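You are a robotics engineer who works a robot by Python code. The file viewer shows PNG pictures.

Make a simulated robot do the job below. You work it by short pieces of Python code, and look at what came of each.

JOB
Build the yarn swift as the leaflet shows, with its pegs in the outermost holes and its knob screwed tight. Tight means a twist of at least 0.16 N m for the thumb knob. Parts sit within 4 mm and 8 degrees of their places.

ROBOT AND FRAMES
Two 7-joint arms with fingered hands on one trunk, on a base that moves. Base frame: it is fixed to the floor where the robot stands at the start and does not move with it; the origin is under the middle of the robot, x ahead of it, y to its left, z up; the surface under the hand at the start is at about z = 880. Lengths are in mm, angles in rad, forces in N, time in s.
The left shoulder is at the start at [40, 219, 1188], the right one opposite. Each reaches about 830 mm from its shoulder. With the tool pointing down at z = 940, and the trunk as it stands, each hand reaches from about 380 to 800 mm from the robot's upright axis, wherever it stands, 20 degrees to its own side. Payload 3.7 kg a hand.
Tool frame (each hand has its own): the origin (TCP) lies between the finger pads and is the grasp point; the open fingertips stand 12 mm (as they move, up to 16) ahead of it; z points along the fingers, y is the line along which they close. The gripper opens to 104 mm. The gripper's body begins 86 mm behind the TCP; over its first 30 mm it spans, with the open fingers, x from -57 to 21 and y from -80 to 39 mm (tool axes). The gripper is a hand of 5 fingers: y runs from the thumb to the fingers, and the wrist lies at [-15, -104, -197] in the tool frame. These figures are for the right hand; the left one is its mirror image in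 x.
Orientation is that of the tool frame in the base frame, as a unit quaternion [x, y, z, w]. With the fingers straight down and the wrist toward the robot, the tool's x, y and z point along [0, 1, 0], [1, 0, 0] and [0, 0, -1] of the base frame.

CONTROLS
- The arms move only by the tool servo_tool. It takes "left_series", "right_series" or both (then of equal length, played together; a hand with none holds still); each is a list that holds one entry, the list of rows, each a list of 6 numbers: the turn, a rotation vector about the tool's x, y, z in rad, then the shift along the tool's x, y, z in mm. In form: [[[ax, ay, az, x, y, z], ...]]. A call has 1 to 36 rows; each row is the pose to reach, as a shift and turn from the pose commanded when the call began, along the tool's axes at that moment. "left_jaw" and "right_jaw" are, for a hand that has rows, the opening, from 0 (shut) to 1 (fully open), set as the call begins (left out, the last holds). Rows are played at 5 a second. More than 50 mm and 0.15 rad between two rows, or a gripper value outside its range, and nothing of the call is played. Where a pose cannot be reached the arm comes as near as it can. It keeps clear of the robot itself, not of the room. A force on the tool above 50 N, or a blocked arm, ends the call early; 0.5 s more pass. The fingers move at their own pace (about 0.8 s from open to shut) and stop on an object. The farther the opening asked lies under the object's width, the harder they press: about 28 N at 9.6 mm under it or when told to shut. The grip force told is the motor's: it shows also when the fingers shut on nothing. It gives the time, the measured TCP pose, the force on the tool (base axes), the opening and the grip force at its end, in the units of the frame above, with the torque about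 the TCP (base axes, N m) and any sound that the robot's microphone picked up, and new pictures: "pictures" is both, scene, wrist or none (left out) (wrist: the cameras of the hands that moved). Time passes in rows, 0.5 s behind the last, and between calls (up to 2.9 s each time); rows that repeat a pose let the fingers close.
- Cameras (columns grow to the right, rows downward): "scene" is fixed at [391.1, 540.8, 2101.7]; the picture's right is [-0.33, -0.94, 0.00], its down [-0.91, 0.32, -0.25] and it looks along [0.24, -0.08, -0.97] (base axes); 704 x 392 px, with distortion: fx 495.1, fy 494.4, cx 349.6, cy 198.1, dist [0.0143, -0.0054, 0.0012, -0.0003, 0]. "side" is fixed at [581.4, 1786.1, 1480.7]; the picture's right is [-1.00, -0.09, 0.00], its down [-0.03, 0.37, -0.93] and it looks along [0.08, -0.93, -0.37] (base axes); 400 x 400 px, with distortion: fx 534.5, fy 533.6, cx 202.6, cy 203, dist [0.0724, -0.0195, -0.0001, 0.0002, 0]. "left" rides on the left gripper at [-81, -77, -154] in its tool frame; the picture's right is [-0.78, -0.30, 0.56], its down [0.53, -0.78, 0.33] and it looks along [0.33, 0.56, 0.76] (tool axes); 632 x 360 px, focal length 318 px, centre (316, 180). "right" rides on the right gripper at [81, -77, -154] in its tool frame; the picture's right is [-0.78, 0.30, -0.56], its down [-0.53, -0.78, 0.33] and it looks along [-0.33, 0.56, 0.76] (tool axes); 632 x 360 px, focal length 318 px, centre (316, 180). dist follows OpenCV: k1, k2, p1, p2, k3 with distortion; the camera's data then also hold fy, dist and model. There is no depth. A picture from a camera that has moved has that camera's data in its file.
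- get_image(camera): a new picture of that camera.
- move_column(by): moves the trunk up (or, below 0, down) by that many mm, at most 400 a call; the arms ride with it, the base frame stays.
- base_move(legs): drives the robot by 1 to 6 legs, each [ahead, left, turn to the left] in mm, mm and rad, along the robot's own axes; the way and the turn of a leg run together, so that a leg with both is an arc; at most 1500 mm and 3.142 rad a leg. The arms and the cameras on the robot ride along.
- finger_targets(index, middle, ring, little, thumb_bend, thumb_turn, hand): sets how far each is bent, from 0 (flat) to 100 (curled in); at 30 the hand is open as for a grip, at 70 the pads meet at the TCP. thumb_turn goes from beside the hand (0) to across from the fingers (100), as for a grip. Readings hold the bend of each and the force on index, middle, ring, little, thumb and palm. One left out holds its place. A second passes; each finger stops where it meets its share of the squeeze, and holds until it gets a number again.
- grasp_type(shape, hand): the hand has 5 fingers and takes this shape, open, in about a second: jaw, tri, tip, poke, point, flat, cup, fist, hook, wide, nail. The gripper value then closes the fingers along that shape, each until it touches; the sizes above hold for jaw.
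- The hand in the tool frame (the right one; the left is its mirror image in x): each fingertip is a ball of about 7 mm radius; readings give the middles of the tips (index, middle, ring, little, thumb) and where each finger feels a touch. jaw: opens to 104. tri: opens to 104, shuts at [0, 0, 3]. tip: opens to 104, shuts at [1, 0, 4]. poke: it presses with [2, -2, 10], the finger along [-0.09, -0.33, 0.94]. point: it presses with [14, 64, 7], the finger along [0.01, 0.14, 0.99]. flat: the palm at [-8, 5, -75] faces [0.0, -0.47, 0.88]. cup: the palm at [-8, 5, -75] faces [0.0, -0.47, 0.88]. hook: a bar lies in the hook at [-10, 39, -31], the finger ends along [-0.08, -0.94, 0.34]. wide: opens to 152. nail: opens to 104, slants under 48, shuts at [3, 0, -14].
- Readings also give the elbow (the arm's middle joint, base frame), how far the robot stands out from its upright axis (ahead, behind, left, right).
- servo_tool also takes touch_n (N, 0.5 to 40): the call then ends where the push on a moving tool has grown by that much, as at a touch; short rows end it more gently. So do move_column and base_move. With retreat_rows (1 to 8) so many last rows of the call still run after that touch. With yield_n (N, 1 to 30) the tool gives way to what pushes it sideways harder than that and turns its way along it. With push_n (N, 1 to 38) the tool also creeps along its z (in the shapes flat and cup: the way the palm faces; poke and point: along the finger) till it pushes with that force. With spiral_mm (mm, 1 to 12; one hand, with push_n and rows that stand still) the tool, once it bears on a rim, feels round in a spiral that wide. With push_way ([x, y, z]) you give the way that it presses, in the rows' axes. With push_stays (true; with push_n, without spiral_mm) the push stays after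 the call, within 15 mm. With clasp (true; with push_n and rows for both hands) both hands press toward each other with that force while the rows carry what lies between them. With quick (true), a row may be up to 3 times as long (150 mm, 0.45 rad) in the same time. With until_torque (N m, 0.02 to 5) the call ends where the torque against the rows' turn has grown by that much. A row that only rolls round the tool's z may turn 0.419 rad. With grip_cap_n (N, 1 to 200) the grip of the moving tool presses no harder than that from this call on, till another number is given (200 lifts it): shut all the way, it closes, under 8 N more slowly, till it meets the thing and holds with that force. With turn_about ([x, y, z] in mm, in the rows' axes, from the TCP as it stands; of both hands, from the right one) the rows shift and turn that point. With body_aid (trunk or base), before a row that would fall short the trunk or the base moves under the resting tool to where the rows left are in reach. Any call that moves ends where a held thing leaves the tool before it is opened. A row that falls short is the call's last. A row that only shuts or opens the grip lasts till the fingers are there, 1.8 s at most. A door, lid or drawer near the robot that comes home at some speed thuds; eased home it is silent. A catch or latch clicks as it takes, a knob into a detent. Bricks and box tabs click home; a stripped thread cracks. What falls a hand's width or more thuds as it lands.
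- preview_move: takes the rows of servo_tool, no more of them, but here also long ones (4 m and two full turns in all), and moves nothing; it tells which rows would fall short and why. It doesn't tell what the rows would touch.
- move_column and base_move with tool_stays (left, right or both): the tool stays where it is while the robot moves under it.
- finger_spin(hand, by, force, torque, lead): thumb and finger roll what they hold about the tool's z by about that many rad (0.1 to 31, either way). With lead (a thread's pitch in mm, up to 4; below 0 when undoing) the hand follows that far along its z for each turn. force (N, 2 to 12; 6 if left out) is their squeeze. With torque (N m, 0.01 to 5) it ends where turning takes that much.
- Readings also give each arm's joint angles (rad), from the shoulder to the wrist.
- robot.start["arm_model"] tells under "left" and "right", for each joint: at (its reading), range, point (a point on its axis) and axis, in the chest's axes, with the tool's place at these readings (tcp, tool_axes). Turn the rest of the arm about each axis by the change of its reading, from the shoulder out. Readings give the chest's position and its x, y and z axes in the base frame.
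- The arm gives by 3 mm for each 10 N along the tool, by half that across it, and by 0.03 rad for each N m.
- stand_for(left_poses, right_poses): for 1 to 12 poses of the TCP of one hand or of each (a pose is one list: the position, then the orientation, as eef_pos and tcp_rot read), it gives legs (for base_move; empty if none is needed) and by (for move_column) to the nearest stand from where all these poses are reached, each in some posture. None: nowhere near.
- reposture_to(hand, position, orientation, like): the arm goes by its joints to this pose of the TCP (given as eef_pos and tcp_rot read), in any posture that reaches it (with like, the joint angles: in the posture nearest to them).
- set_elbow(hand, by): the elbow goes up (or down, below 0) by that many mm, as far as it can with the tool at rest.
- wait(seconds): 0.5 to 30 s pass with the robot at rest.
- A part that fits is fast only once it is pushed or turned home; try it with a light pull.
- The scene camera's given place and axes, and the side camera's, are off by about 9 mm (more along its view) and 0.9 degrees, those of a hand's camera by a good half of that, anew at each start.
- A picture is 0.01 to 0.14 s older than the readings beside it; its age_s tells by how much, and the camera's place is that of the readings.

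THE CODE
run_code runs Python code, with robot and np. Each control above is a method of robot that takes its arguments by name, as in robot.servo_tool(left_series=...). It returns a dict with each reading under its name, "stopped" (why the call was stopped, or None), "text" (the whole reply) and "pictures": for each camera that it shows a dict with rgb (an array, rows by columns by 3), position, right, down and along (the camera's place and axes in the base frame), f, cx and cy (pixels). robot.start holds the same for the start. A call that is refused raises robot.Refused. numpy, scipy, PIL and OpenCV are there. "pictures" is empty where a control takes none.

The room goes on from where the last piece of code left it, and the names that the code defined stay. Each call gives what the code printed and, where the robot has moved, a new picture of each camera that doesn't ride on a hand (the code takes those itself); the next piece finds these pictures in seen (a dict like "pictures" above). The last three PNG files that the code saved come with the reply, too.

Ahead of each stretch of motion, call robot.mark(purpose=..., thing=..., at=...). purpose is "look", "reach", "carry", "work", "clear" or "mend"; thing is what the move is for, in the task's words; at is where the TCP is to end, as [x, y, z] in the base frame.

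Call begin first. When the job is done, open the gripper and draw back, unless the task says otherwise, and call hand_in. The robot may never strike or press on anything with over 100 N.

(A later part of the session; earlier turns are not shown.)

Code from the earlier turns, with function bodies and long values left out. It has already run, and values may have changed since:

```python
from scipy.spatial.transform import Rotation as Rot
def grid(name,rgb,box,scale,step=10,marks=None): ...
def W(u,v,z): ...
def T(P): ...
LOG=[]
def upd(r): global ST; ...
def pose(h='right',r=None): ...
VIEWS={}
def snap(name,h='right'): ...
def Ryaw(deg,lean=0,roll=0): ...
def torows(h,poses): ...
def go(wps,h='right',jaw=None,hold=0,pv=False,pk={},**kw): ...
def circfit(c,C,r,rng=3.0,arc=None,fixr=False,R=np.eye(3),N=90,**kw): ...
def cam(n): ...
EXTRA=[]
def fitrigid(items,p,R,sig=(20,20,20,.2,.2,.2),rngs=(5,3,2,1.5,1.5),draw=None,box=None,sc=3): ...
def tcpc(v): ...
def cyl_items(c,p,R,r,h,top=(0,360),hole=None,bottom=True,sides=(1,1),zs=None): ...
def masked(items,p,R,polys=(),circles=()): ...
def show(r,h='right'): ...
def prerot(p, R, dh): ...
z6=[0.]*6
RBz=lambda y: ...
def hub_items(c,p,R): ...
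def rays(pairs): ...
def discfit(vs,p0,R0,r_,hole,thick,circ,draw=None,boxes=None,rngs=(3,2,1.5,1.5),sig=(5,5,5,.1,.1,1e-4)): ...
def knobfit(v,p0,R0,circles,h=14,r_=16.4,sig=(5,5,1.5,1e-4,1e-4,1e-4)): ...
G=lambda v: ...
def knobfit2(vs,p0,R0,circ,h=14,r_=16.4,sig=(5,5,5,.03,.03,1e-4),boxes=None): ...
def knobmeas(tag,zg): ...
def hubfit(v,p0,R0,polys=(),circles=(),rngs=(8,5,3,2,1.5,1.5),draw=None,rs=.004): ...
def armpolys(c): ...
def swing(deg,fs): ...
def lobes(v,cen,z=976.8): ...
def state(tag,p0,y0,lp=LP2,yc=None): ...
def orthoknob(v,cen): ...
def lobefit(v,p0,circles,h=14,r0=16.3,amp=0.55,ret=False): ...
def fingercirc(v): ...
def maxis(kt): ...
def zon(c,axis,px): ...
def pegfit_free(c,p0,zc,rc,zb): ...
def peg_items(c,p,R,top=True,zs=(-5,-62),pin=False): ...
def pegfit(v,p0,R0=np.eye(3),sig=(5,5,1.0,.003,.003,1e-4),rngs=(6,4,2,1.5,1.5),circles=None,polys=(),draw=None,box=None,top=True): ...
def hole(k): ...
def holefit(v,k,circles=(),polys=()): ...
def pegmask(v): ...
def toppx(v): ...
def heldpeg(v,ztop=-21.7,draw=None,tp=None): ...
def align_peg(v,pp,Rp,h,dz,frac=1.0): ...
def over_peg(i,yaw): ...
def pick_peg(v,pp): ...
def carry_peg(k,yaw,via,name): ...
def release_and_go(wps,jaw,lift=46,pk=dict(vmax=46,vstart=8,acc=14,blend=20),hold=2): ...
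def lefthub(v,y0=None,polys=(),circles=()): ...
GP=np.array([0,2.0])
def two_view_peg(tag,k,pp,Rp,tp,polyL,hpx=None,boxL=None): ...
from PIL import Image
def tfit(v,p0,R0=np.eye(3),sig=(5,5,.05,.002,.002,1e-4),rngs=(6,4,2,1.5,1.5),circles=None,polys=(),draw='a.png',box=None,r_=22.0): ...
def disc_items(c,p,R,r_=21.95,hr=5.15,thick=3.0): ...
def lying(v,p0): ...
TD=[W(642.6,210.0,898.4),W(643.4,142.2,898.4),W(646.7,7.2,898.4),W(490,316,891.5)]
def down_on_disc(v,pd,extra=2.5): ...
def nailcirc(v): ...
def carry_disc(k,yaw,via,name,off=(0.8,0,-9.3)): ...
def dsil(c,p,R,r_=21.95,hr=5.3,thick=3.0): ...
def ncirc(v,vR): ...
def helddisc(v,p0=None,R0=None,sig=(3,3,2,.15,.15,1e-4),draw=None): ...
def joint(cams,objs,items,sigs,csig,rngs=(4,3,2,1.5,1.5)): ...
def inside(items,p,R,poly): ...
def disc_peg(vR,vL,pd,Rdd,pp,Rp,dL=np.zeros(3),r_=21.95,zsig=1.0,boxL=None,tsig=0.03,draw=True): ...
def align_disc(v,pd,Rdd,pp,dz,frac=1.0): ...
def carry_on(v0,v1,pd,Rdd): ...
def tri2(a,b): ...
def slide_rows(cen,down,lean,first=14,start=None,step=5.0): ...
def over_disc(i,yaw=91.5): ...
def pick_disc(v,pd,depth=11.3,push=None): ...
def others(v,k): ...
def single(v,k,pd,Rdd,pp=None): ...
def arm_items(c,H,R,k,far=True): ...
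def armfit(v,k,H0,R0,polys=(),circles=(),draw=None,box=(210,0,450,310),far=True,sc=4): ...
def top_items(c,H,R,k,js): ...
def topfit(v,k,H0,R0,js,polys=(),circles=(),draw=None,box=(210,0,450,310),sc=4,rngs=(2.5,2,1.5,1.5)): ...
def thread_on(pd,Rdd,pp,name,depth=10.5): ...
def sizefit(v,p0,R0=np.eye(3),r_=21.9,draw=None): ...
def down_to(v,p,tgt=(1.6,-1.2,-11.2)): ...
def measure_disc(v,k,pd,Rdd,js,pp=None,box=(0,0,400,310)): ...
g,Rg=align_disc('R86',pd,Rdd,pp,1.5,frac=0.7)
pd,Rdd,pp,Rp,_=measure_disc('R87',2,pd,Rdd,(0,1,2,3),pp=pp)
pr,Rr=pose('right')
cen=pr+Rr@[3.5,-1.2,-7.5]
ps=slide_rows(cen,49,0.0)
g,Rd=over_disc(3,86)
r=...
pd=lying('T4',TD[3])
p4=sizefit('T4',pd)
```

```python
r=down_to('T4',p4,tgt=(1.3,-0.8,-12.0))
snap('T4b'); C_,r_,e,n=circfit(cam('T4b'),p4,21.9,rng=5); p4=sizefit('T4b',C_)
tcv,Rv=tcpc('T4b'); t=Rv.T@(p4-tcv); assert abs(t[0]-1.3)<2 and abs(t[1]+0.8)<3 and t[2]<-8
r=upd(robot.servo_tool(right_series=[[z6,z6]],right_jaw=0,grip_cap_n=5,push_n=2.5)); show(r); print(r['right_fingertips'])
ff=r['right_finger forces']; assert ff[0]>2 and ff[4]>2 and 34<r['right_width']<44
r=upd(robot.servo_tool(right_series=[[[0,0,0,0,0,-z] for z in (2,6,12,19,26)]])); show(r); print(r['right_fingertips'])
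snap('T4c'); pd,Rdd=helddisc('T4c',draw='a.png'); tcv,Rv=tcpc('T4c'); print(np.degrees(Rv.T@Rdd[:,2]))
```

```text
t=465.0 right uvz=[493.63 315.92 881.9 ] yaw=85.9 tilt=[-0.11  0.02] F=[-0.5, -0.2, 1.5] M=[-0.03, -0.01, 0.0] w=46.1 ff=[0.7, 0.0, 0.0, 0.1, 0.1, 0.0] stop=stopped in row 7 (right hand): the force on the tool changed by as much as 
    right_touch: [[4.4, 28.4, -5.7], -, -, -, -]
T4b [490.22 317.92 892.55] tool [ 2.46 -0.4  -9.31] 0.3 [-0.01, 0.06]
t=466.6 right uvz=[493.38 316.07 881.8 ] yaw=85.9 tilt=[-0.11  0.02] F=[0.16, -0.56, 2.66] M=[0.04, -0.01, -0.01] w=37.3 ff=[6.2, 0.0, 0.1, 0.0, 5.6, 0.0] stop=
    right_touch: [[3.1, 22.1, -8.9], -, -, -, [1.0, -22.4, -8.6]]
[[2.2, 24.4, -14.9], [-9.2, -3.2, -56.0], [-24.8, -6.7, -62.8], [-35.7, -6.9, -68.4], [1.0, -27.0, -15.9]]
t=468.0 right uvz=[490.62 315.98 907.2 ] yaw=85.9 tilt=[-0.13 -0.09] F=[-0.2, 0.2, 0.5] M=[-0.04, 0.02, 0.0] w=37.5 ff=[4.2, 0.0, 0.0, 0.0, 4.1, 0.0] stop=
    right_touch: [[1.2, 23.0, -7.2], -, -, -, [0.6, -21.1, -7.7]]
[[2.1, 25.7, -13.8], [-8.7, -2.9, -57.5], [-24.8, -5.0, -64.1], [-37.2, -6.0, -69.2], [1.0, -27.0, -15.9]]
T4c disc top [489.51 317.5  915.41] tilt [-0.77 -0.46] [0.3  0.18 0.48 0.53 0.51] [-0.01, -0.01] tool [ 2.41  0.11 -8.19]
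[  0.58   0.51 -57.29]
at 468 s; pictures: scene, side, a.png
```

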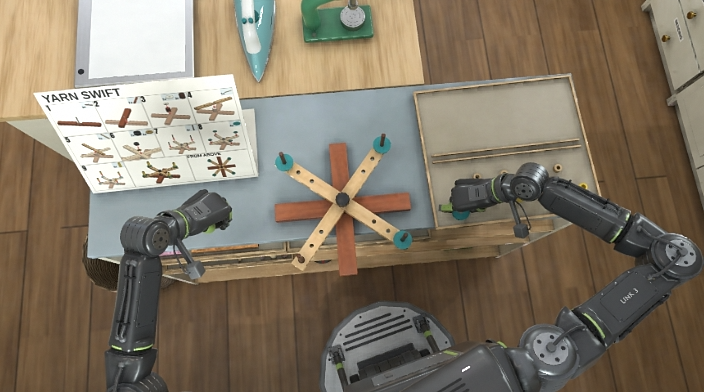

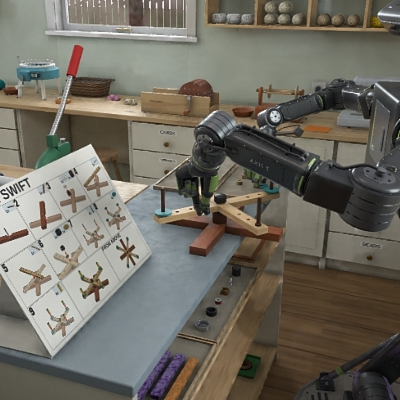

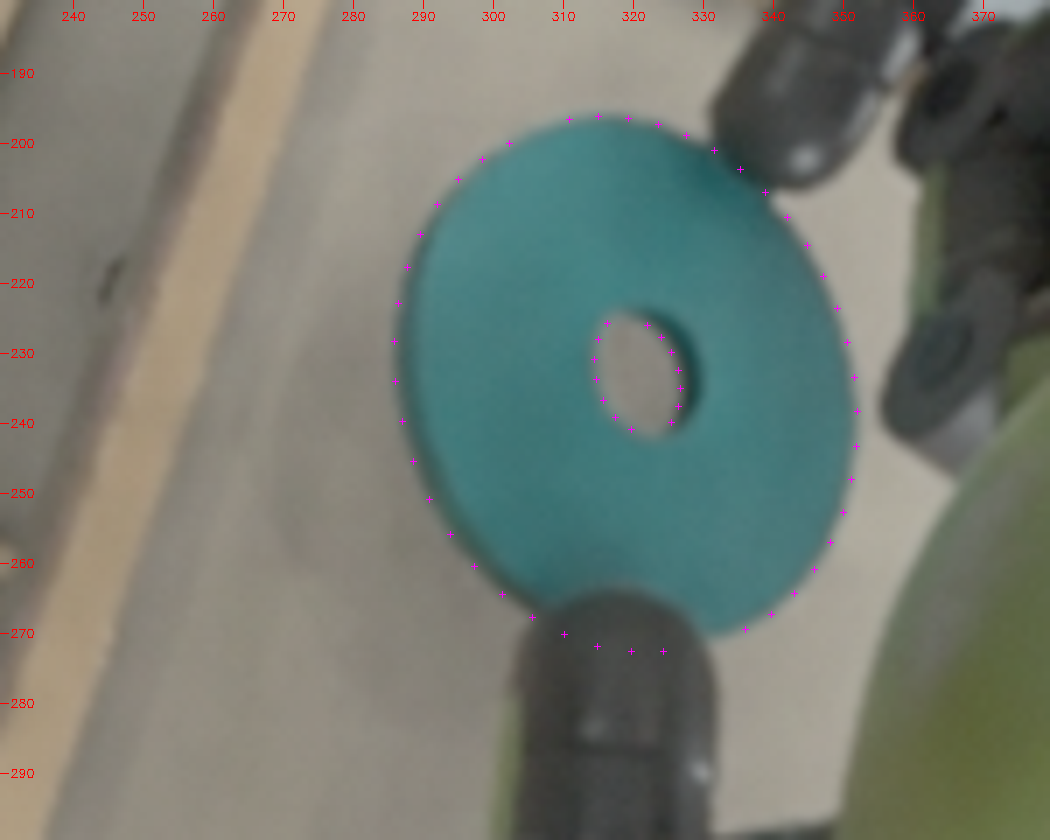

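```python
RH=RBz(50.9)
Rd=Ryaw(78)@Rot.from_rotvec([0,np.radians(2.0),0]).as_matrix(); hov=hole(0)+[0,0,76]-Rd@np.array([3.0,-0.6,-6.0])
robot.mark(purpose="carry",thing="fourth teal disc",at=[float(x) for x in hov-[0,0,65]])
wr=[(W(496,350,1005),None),(W(498,480,1044),Rd),(W(420,675,1040),Rd),(hov+[0,0,6],Rd),(hov,Rd)]
pk=dict(vmax=30,wmax=0.08,vstart=5,acc=6,vend=3,blend=30)
t=go(wr,pv=True,pk=pk)['text']; assert t.startswith('every row')
r=go(wr,pk=pk); print(r['right_fingertips'])
snap('R91'); snap('L91','left'); pd,Rdd=helddisc('R91')
pd,Rdd,pp,Rp,_=measure_disc('R91',0,pd,Rdd,(0,3),box=(200,180,500,360))
Image.fromarray(VIEWS['L91']['rgb']).resize((1264,720)).save('c.png')
```

```text
22 every row is in reach
right fingertips at the last pose, as now bent (base frame): [[576.0, 617.0, 1040.0], [574.0, 585.0, 1083.0], [588.0, 577.0, 1089.0], [599.0, 570.0, 1095.0], [553.0, 569.0, 1042.0]]
t=473.4 right uvz=[ 401.94  714.31 1025.3 ] yaw=78.2 tilt=[0.29 2.29] F=[-1.3, -0.4, -0.6] M=[0.0, -0.02, 0.01] w=37.0 ff=[4.1, 0.0, 0.0, 0.0, 4.1, 0.1] stop=
    right_touch: [[3.2, 22.4, -6.7], -, -, -, [0.7, -20.9, -7.9]]
[[2.1, 25.7, -13.8], [-8.7, -2.9, -57.5], [-24.8, -5.0, -64.1], [-37.2, -6.0, -69.2], [2.7, -27.5, -15.0]]
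R91 disc top [ 399.78  716.14 1036.54] tilt [0.65 2.55] [0.35 0.19 0.56 0.68 0.54] [-0.04, -0.0] tool [ 2.87 -0.18 -8.61]
top pts 12
disc [ 399.11  715.72 1037.69] [0.53 2.24] tool [ 3.48 -0.73 -9.73] | peg [ 399.16  715.45 1027.32] [-0.08  0.2 ] | disc bottom - peg top [-0.17  0.27  7.38] sd [0.53 0.27 0.85] dL [0. 0. 0.] [-0.07, 0.01, -0.36, 0.32, 0.1, 0.09]
R91 hole [397.11 714.07 959.28] [ 0.2  -0.05 51.09] [0.26 0.12 0.66] [-0.02, 0.01, 0.07, 0.14, -0.06, -0.26]
top pts 15
disc [ 399.11  715.72 1037.69] [0.53 2.24] tool [ 3.48 -0.73 -9.73] | peg [ 397.69  714.44 1030.17] [ 0.07 -0.14] | disc bottom - peg top [1.29 1.28 4.53] sd [0.39 0.23 0.61] dL [0. 0. 0.] [-0.07, 0.01, -0.47, 0.41, -0.07, -0.09]
at 473 s; pictures: scene, side, b.png, a.png, c.png
```

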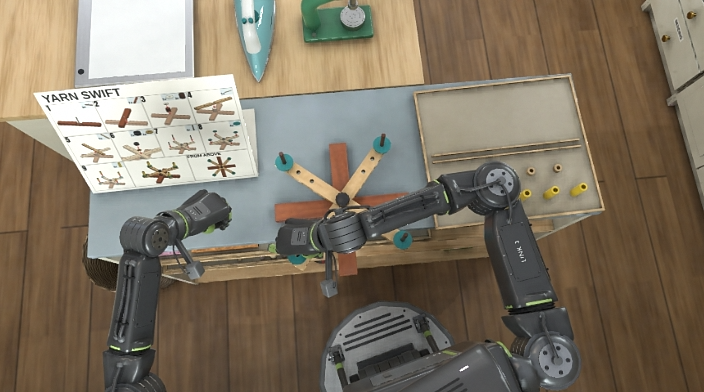

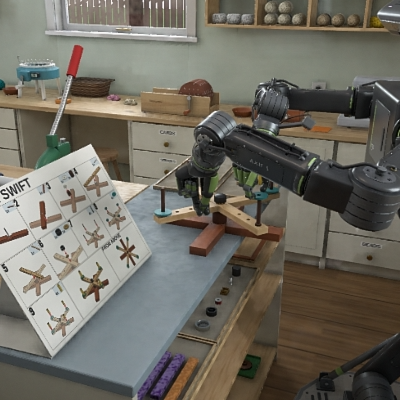

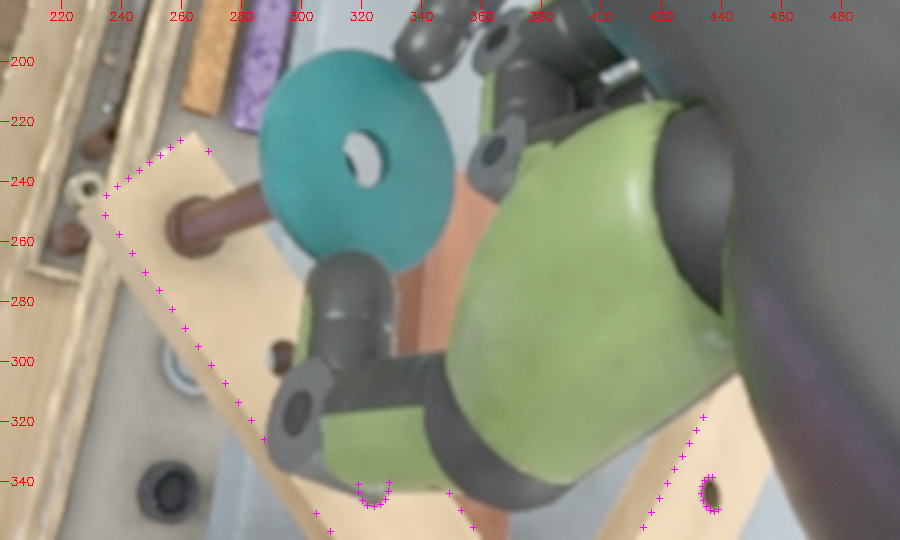

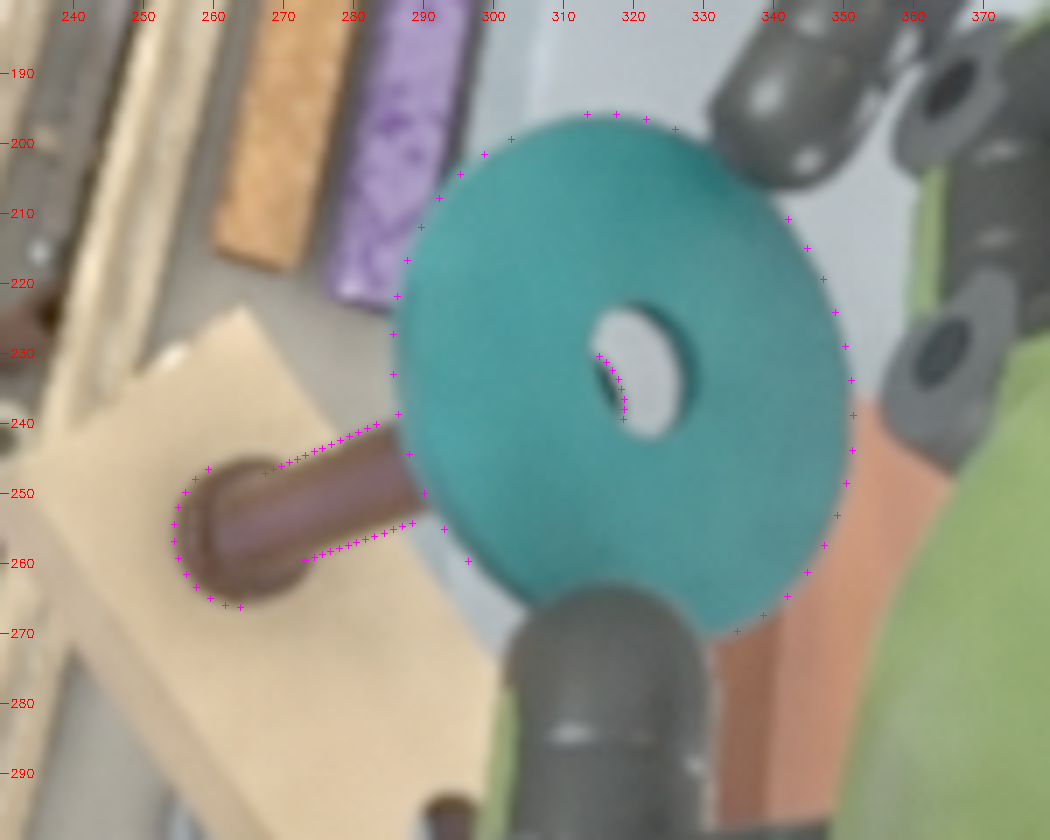

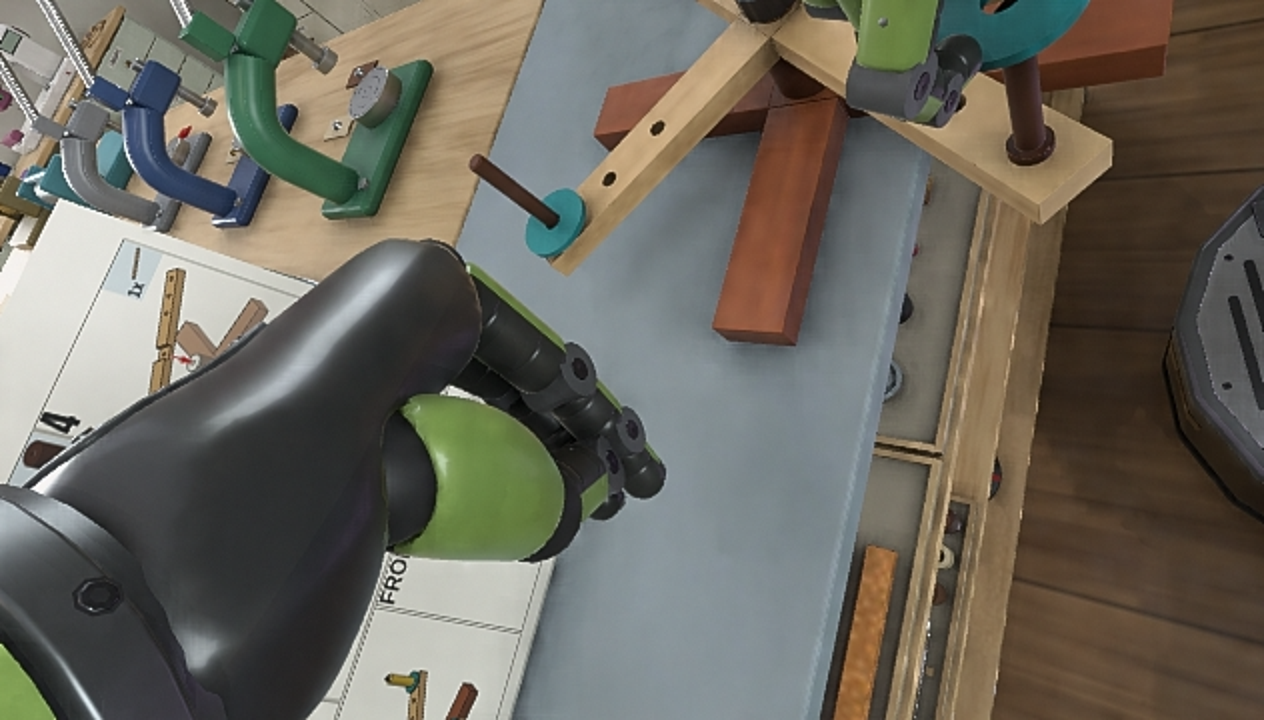

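```python
_nc=ncirc
def ncirc(v,vR): return _nc(v,vR)+([(450,20,30),(478,30,16)] if v!=vR and EXTRA else [])
EXTRA=True
pd,Rdd,pp,Rp,dL=disc_peg('R91','L91',pd,Rdd,pp,np.eye(3),r_=21.73,zsig=1.5,tsig=0.006,boxL=(455,0,565,90))
```

```text
top pts 13
disc [ 399.27  715.9  1037.36] [0.33 1.98] tool [ 3.35 -0.52 -9.41] | peg [ 398.5   715.1  1028.46] [-0.08 -0.01] | disc bottom - peg top [0.66 0.8  5.9 ] sd [0.26 0.21 0.4 ] dL [0.83 1.33 1.47] [-0.04, 0.02, -0.43, 0.32, 0.05, 0.09, 0.16, 0.0, -0.02, -0.03]
at 473 s; pictures: a.png, b.png
```

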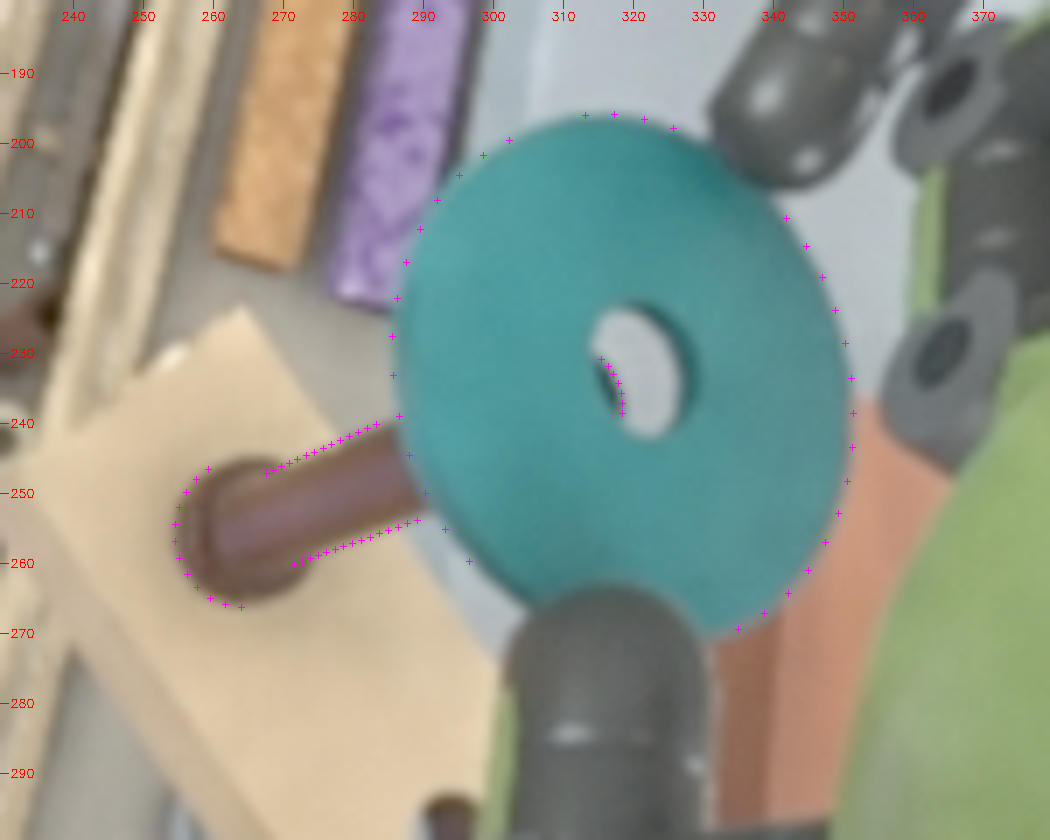

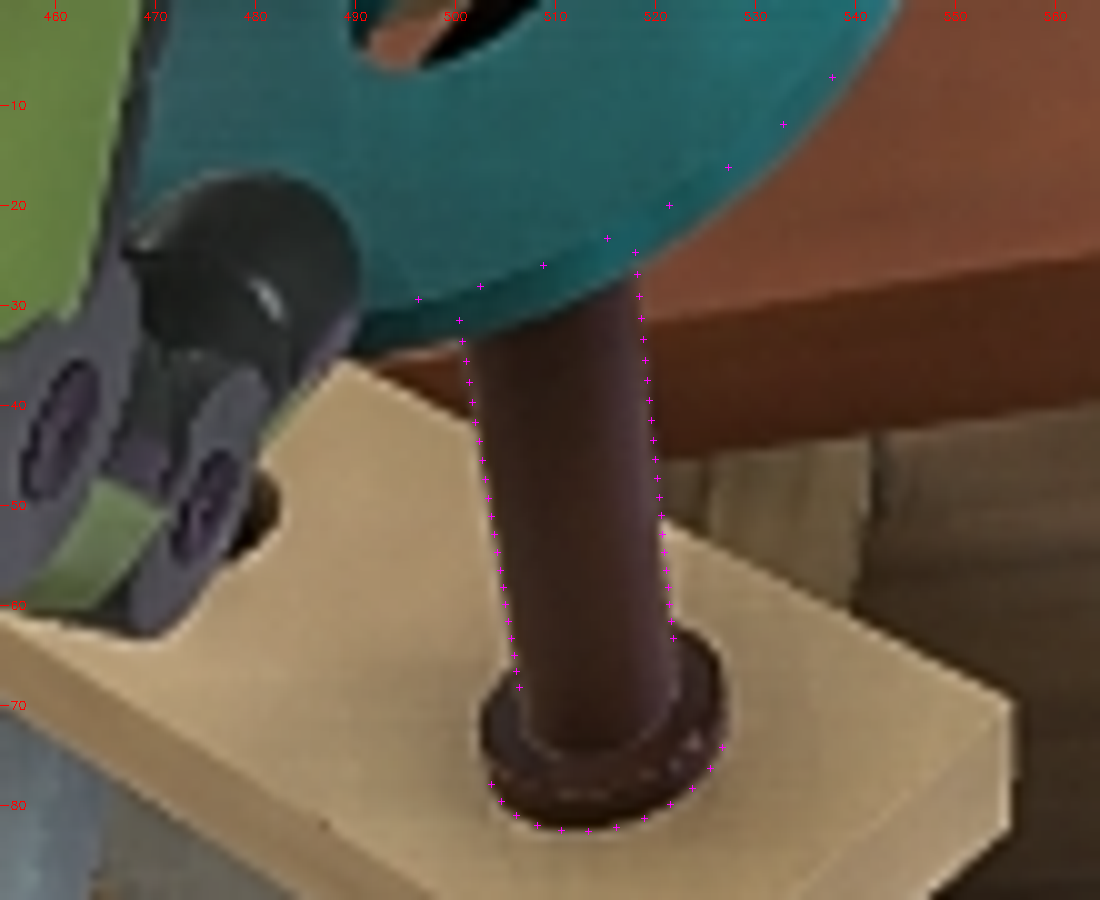

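```python
pd,Rdd,pp,Rp,dL=disc_peg('R91','L91',pd,Rdd,W(397.5,714.3,1030.5),np.eye(3),dL=W(-0.3,0.6,3.6)-W(0,0,0),r_=21.73,zsig=1.5,tsig=0.006,boxL=(455,0,565,90))
```

```text
top pts 15
disc [ 399.64  716.25 1036.65] [0.03 1.49] tool [ 3.03 -0.1  -8.71] | peg [ 397.57  714.34 1030.33] [ 0.1  -0.23] | disc bottom - peg top [1.99 1.9  3.32] sd [0.23 0.2  0.36] dL [-0.18  1.69  4.7 ] [0.04, 0.06, -0.46, 0.44, -0.05, -0.01, 0.06, 0.03, -0.07, -0.01]
at 473 s; pictures: a.png, b.png
```

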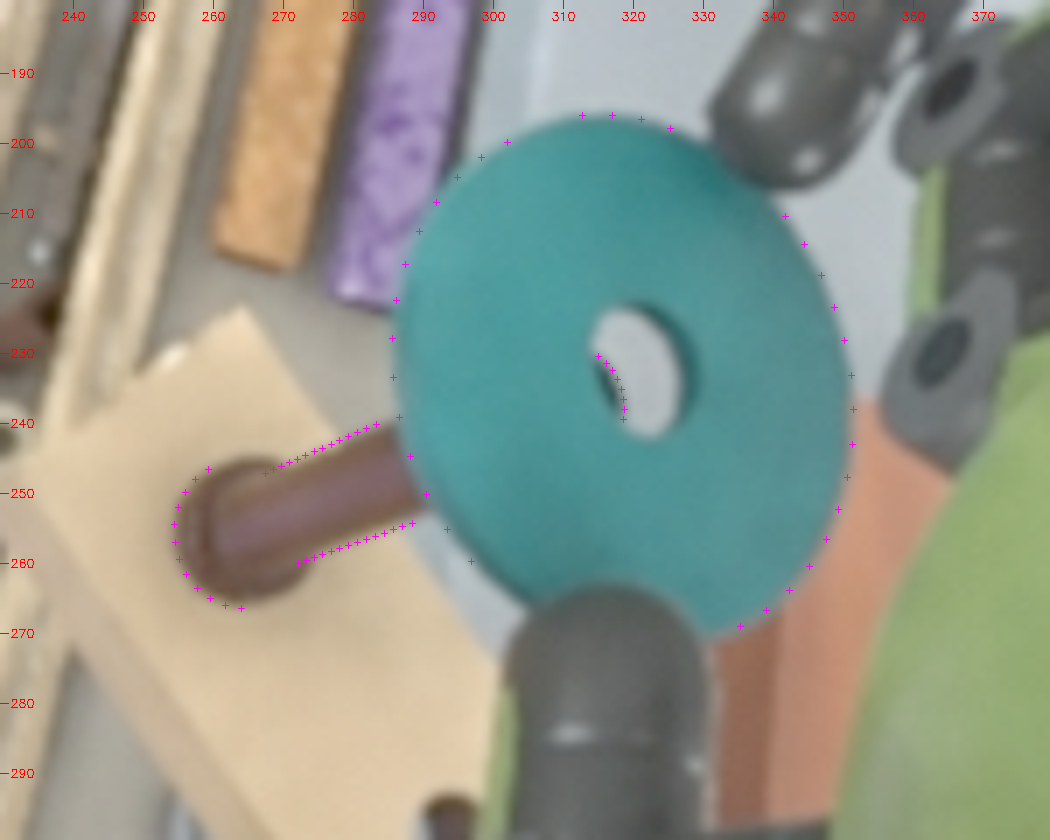

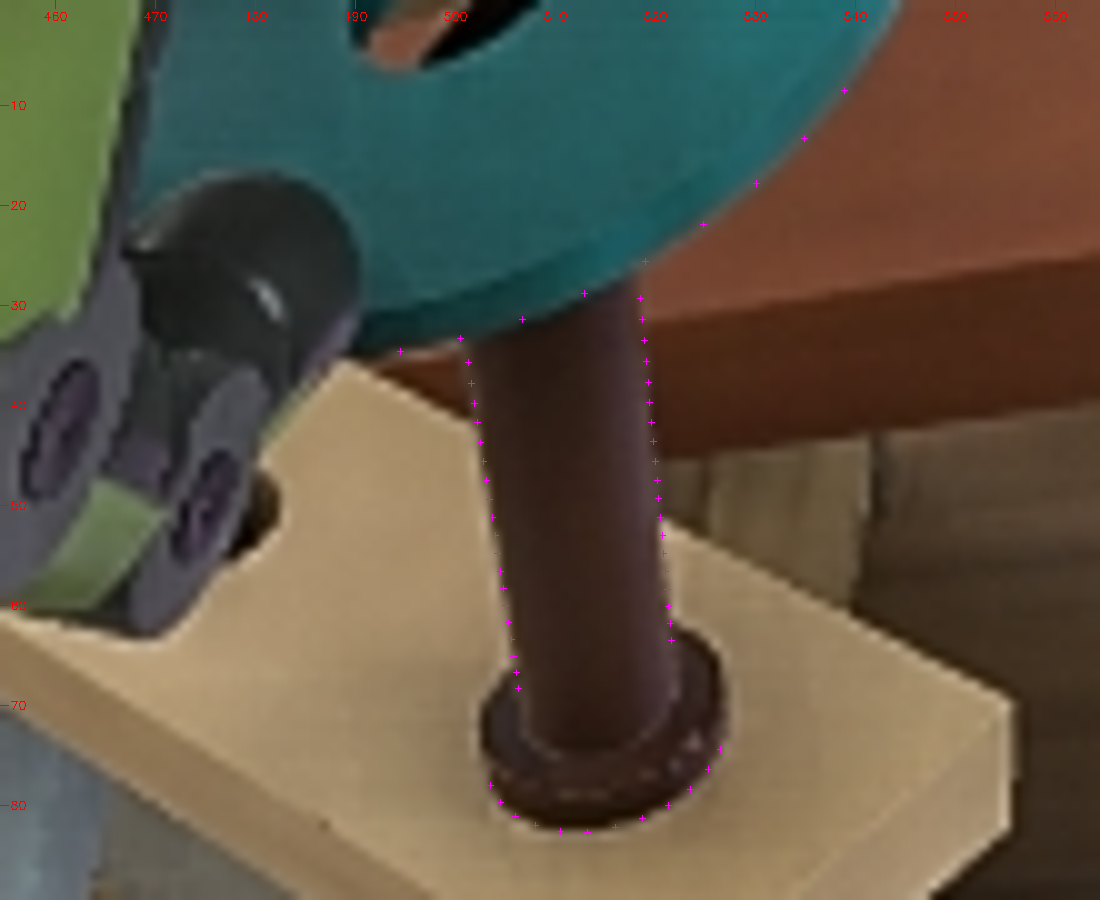

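```python
pr,Rr=pose('right'); d=W(-1.8,-1.7,0)-W(0,0,0); gap=3.6
robot.mark(purpose="work",thing="fourth teal disc",at=[float(x) for x in pr+d-[0,0,gap+61]])
ps=[(pr+d*f+[0,0,-z],Rr) for f,z in ((0.7,0.2),(1,0.8),(1,2),(1,3.6),(1,5.6),(1,8),(1,11),(1,14))]
r=upd(robot.servo_tool(right_series=[torows('right',ps)],touch_n=2)); show(r); print(r['right_fingertips'])
snap('R92'); snap('L92','left'); grid('a.png',G('R92'),(230,180,380,300),7,10); grid('b.png',VIEWS['L92']['rgb'],(445,0,575,100),8,10)
```

```text
t=475.3 right uvz=[ 400.4   711.86 1011.2 ] yaw=78.2 tilt=[0.29 2.29] F=[0.1, -0.9, -0.1] M=[0.02, -0.01, -0.03] w=37.0 ff=[4.1, 0.0, 0.0, 0.0, 4.1, 0.0] stop=
    right_touch: [[3.7, 22.4, -7.1], -, -, -, [1.2, -20.4, -7.7]]
[[2.1, 25.7, -13.8], [-8.7, -2.9, -57.5], [-24.8, -5.0, -64.1], [-37.2, -6.0, -69.2], [2.7, -27.5, -15.0]]
at 475 s; pictures: scene, side, a.png, b.png
```

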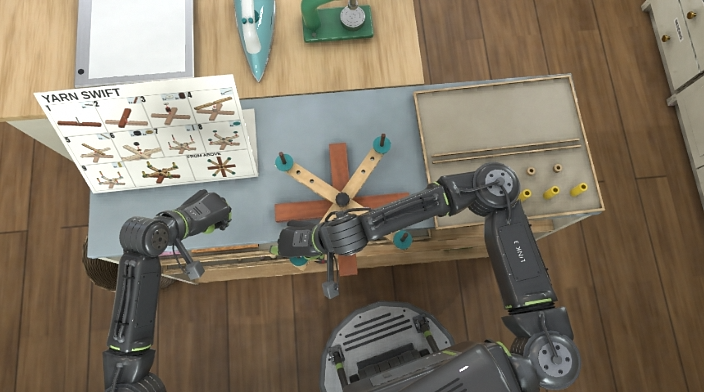

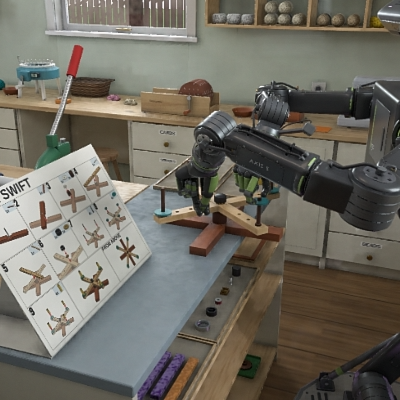

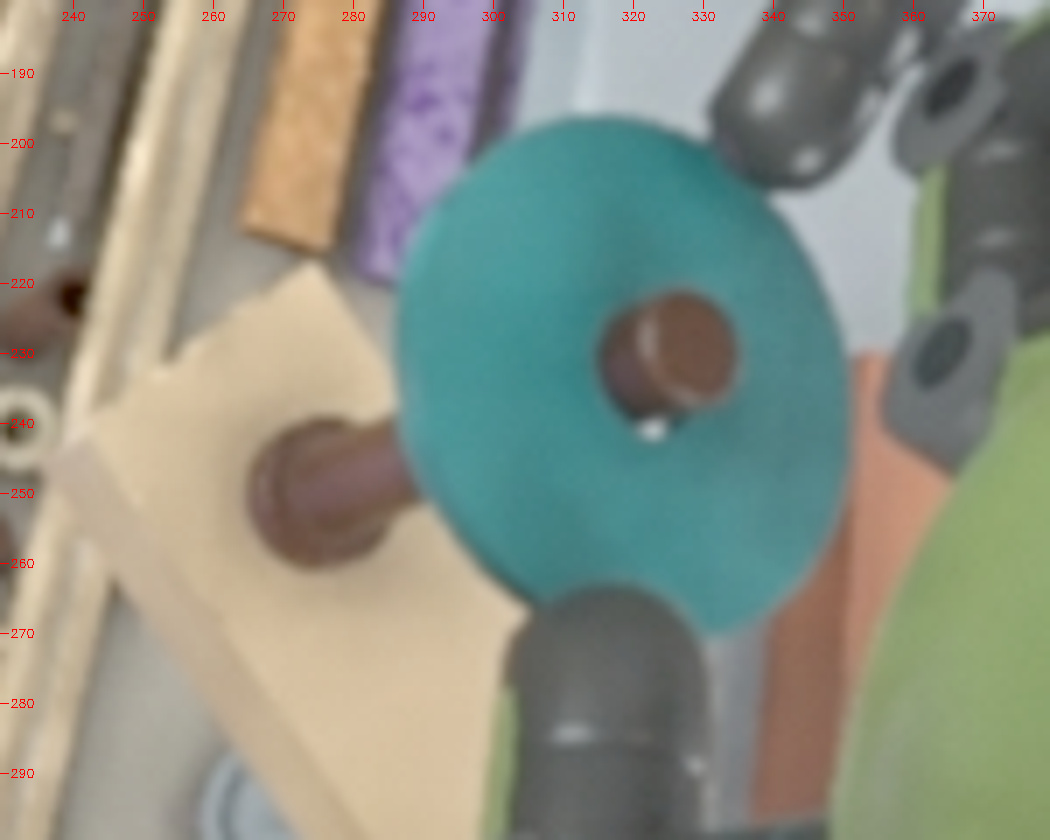

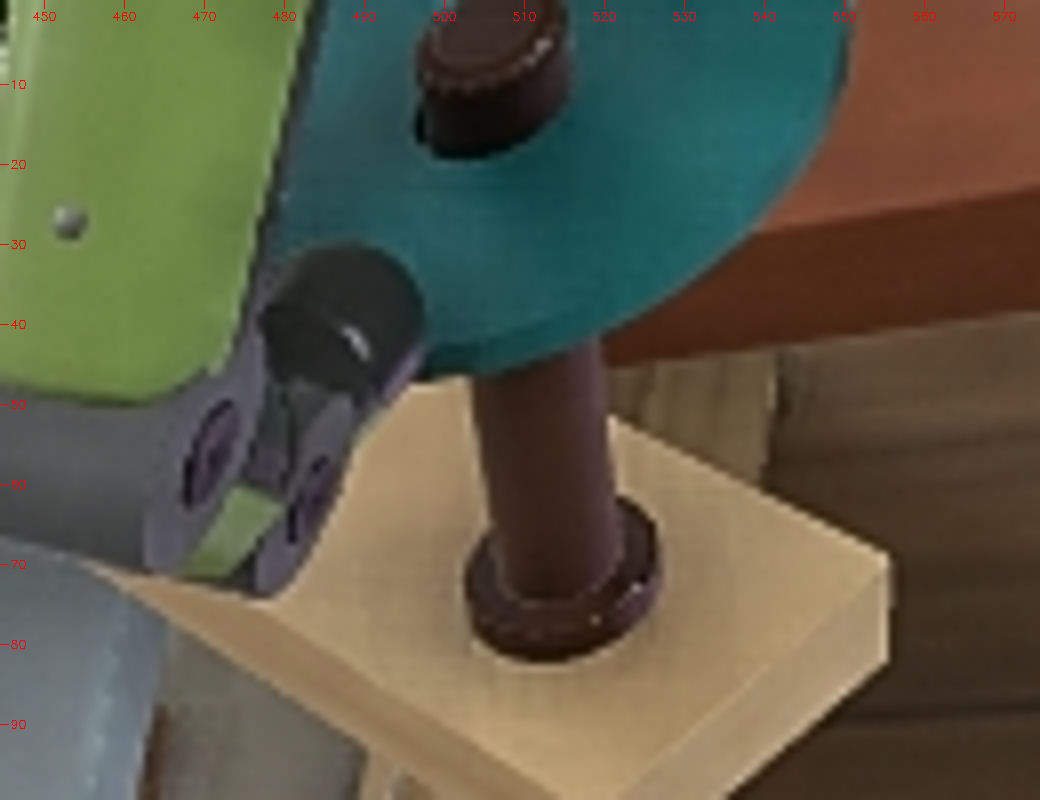

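```python
pr,Rr=pose('right'); cen=pr+Rr@[3.2,-0.3,-7.5]
ps=slide_rows(cen,50,1.8)
r=upd(robot.servo_tool(right_series=[torows('right',ps)],touch_n=2)); show(r)
snap('L93','left'); grid('b.png',VIEWS['L93']['rgb'],(425,0,575,120),7,10)
assert not r['stopped']
DISCON=[0,1,2,3]; EXTRA=False
SL=[W(510.7,226.3,943.9),W(512.5,156.7,943.9),W(514.3,86.8,943.9),W(515.9,16.9,943.9)]
def over_sleeve(i,yaw,dz=24):
    Rd=Ryaw(yaw); return SL[i]-Rd@[0,0.5,0]+[0,0,dz],Rd
g,Rd=over_sleeve(0,70,28)
robot.mark(purpose="reach",thing="first yellow sleeve",at=[float(x) for x in g-[0,0,42]])
r=release_and_go([(W(470,600,1050),Ryaw(74)),(W(515,400,1046),Rd),(g+[0,0,22],Rd),(g,Rd)],0.45,lift=66,pk=dict(vmax=46,vstart=8,acc=12,blend=22))
r=upd(robot.grasp_type(shape='tri',hand='right')); show(r)
snap('S1'); snap('L94','left'); lefthub('L94',circles=[(278,112,24),(514,72,42)])
Image.fromarray(G('S1')).resize((1264,720)).save('a.png'); Image.fromarray(VIEWS['L94']['rgb']).resize((1264,720)).save('c.png')
```

```text
t=477.7 right uvz=[400.64 712.54 962.6 ] yaw=78.1 tilt=[0.19 3.84] F=[0.6, -0.3, 0.0] M=[0.0, -0.02, -0.02] w=37.0 ff=[4.2, 0.0, 0.0, 0.0, 4.1, 0.0] stop=
    right_touch: [[4.6, 21.6, -6.8], -, -, -, [0.9, -20.9, -7.7]]
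t=483.3 right uvz=[509.17 225.88 971.3 ] yaw=70.2 tilt=[0.14 0.08] F=[-0.6, 0.4, -1.2] M=[0.03, 0.01, -0.02] w=46.4 ff=[0.1, 0.1, 0.0, 0.0, 0.0, 0.1] stop=
t=484.2 right uvz=[509.14 225.97 971.3 ] yaw=70.2 tilt=[0.14 0.08] F=[-0.1, 0.0, 0.3] M=[0.02, -0.01, 0.0] w=98.0 ff=[0.0, 0.1, 0.1, 0.0, 0.0, 0.1] stop=
L94 hub [529.86 607.62 956.91] [-0.14 -0.03 50.83] [0.16 0.33 0.29] [-0.03, 0.06, -0.12, -0.02, 0.21, -0.06, -0.05, 0.11, -0.13, -0.09]
cross [530.45 607.21 900.84] [-0.01 -0.02 -0.24] [0.1  0.19 0.2 ] [0.29, 0.43, -0.12, 0.18, 0.09, 0.14, -0.24, 0.07, 0.24, 0.15, -0.3, 0.3]
cross [530.58 607.08 900.67] [-0.02 -0.02 -0.23] [0.09 0.18 0.19] [0.36, 0.44, -0.09, 0.2, 0.08, 0.11, -0.24, 0.13, 0.23, 0.15, -0.31, 0.22]
arms to base 51.06046108285716
at 486 s; pictures: scene, side, b.png, a.png, c.png
```

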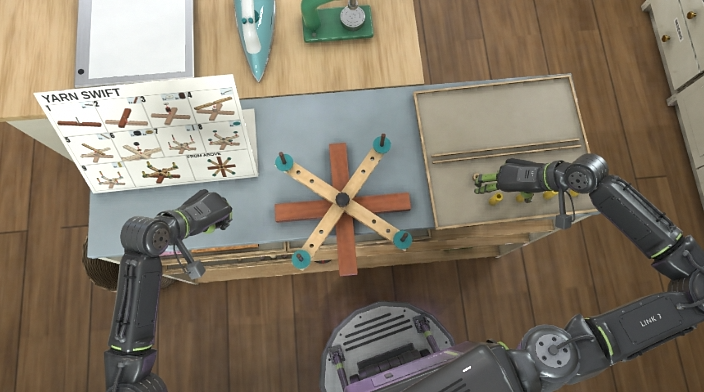

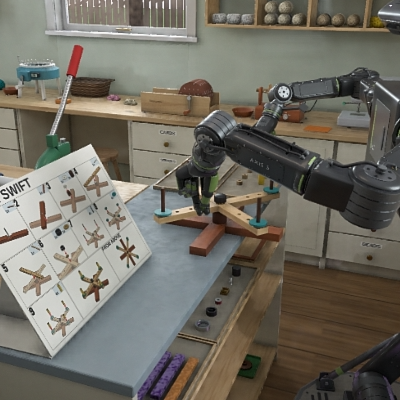

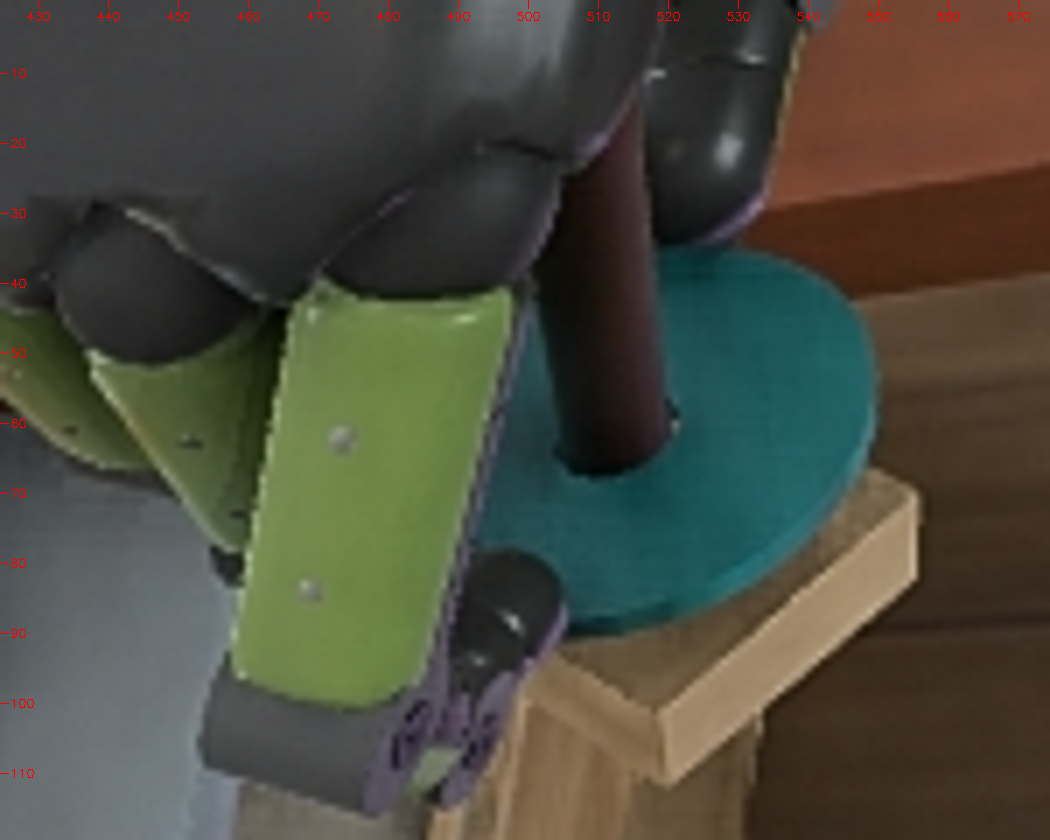

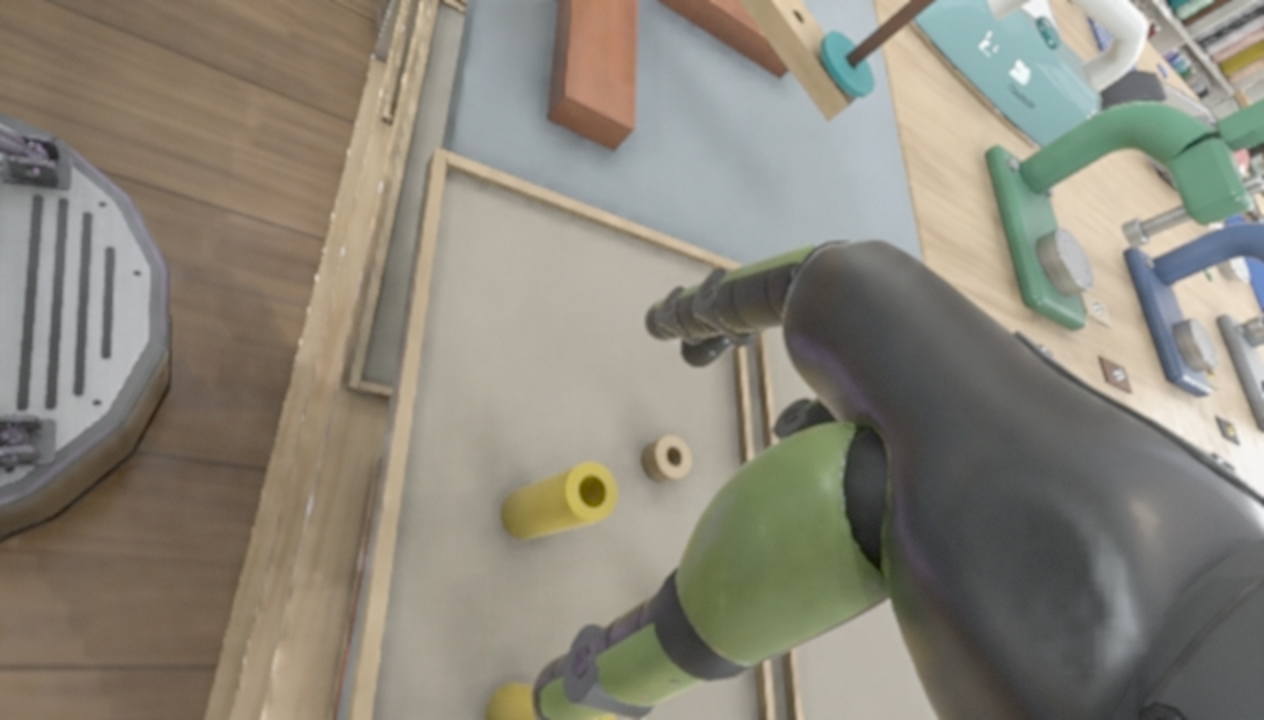

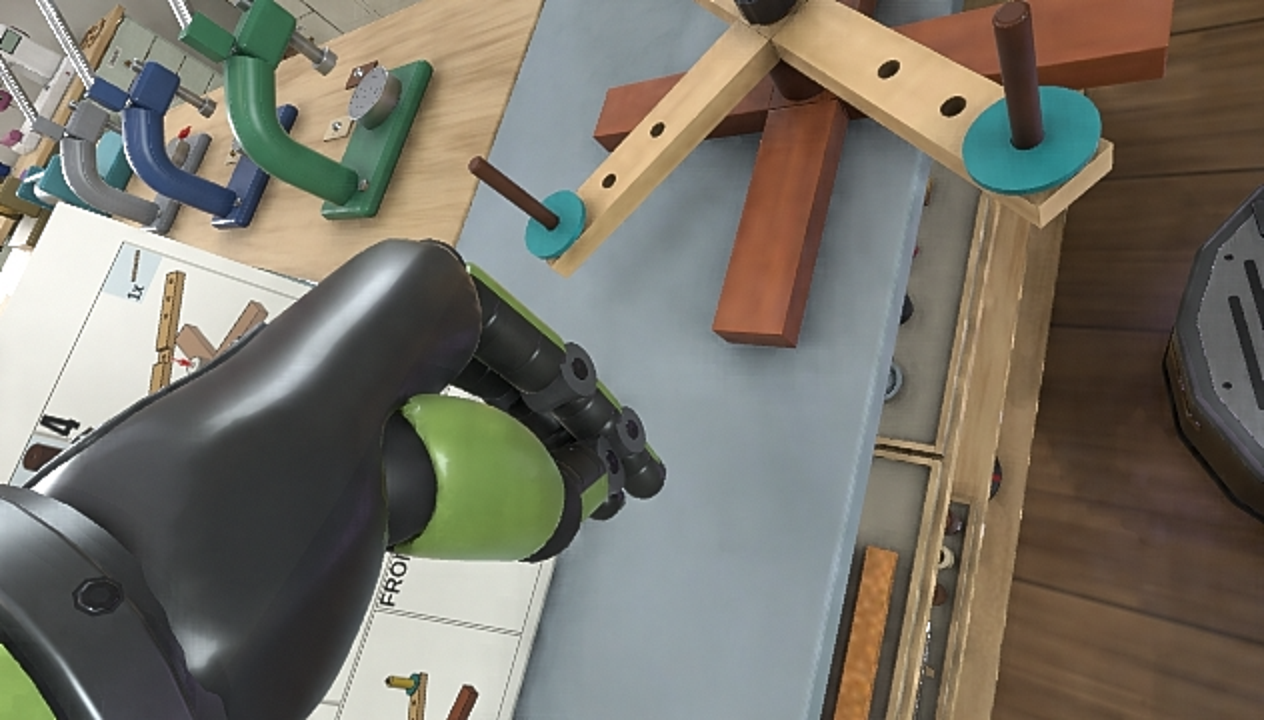

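```python
def sl_items(c,p,R,L=55.7,r_=10.0,top=True):
    return cyl_items(c,p,R,r_,L,top=(100,260) if top else None,hole=5.4 if top else None,bottom=True,zs=(-3,-L+3))
def standfit(v,p0,zsig=0.05,draw='a.png',circles=None):
    c=cam(v); its=masked(sl_items(c,p0,np.eye(3)),p0,np.eye(3),circles=fingercirc(v) if circles is None else circles)
    p,R,sdv,er=fitrigid(its,p0,np.eye(3),sig=(5,5,zsig,.002,.002,1e-4),rngs=(6,4,2,1.5,1.5),draw=draw,box=(230,200,350,300),sc=8)
    tcv,Rv=tcpc(v); print(v,'sleeve top',T(p),sdv[:3],er,'tool',Rv.T@(p-tcv)); return p
ps_=standfit('S1',SL[0]); standfit('S1',SL[0],zsig=3,draw=None)
D_=np.array([[l['right_width']]+l['right_fingertips'][0]+l['right_fingertips'][1]+l['right_fingertips'][4] for l in LOG if l.get('right_shape')=='tri' and l.get('right_fingertips') is not None and max(l['right_finger forces'])<0.4 and l['right_width']<50])
for lo,hi in ((15,24),(24,30),(30,36),(36,44),(44,50)):
    m=(D_[:,0]>=lo)&(D_[:,0]<hi)
    if m.any(): print(m.sum(),D_[m].mean(0).round(1))
print(GP)
```

```text
S1 sleeve top [510.12 227.69 943.88] [0.08 0.05 0.05] [-0.3, -0.28, -0.31, -0.39, 0.03] tool [-1.23  0.56 27.69]
S1 sleeve top [511.77 228.44 940.83] [0.33 0.08 0.55] [0.01, -0.14, 0.07, -0.21, -0.14] tool [-2.53  1.83 30.73]
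9 [ 27.3   9.   20.    3.7  -8.5  20.    4.2   0.1 -21.4   3.5]
3 [ 32.5   8.2  23.9   3.5  -8.6  23.8   3.7   0.2 -23.1   2.8]
9 [ 40.4   8.5  27.3   4.2  -9.3  27.3   3.6   0.3 -28.4   2.6]
7 [ 47.3   8.1  30.6   4.   -9.2  30.6   4.2  -0.1 -31.7   3.3]
[0. 2.]
at 486 s; pictures: a.png
```

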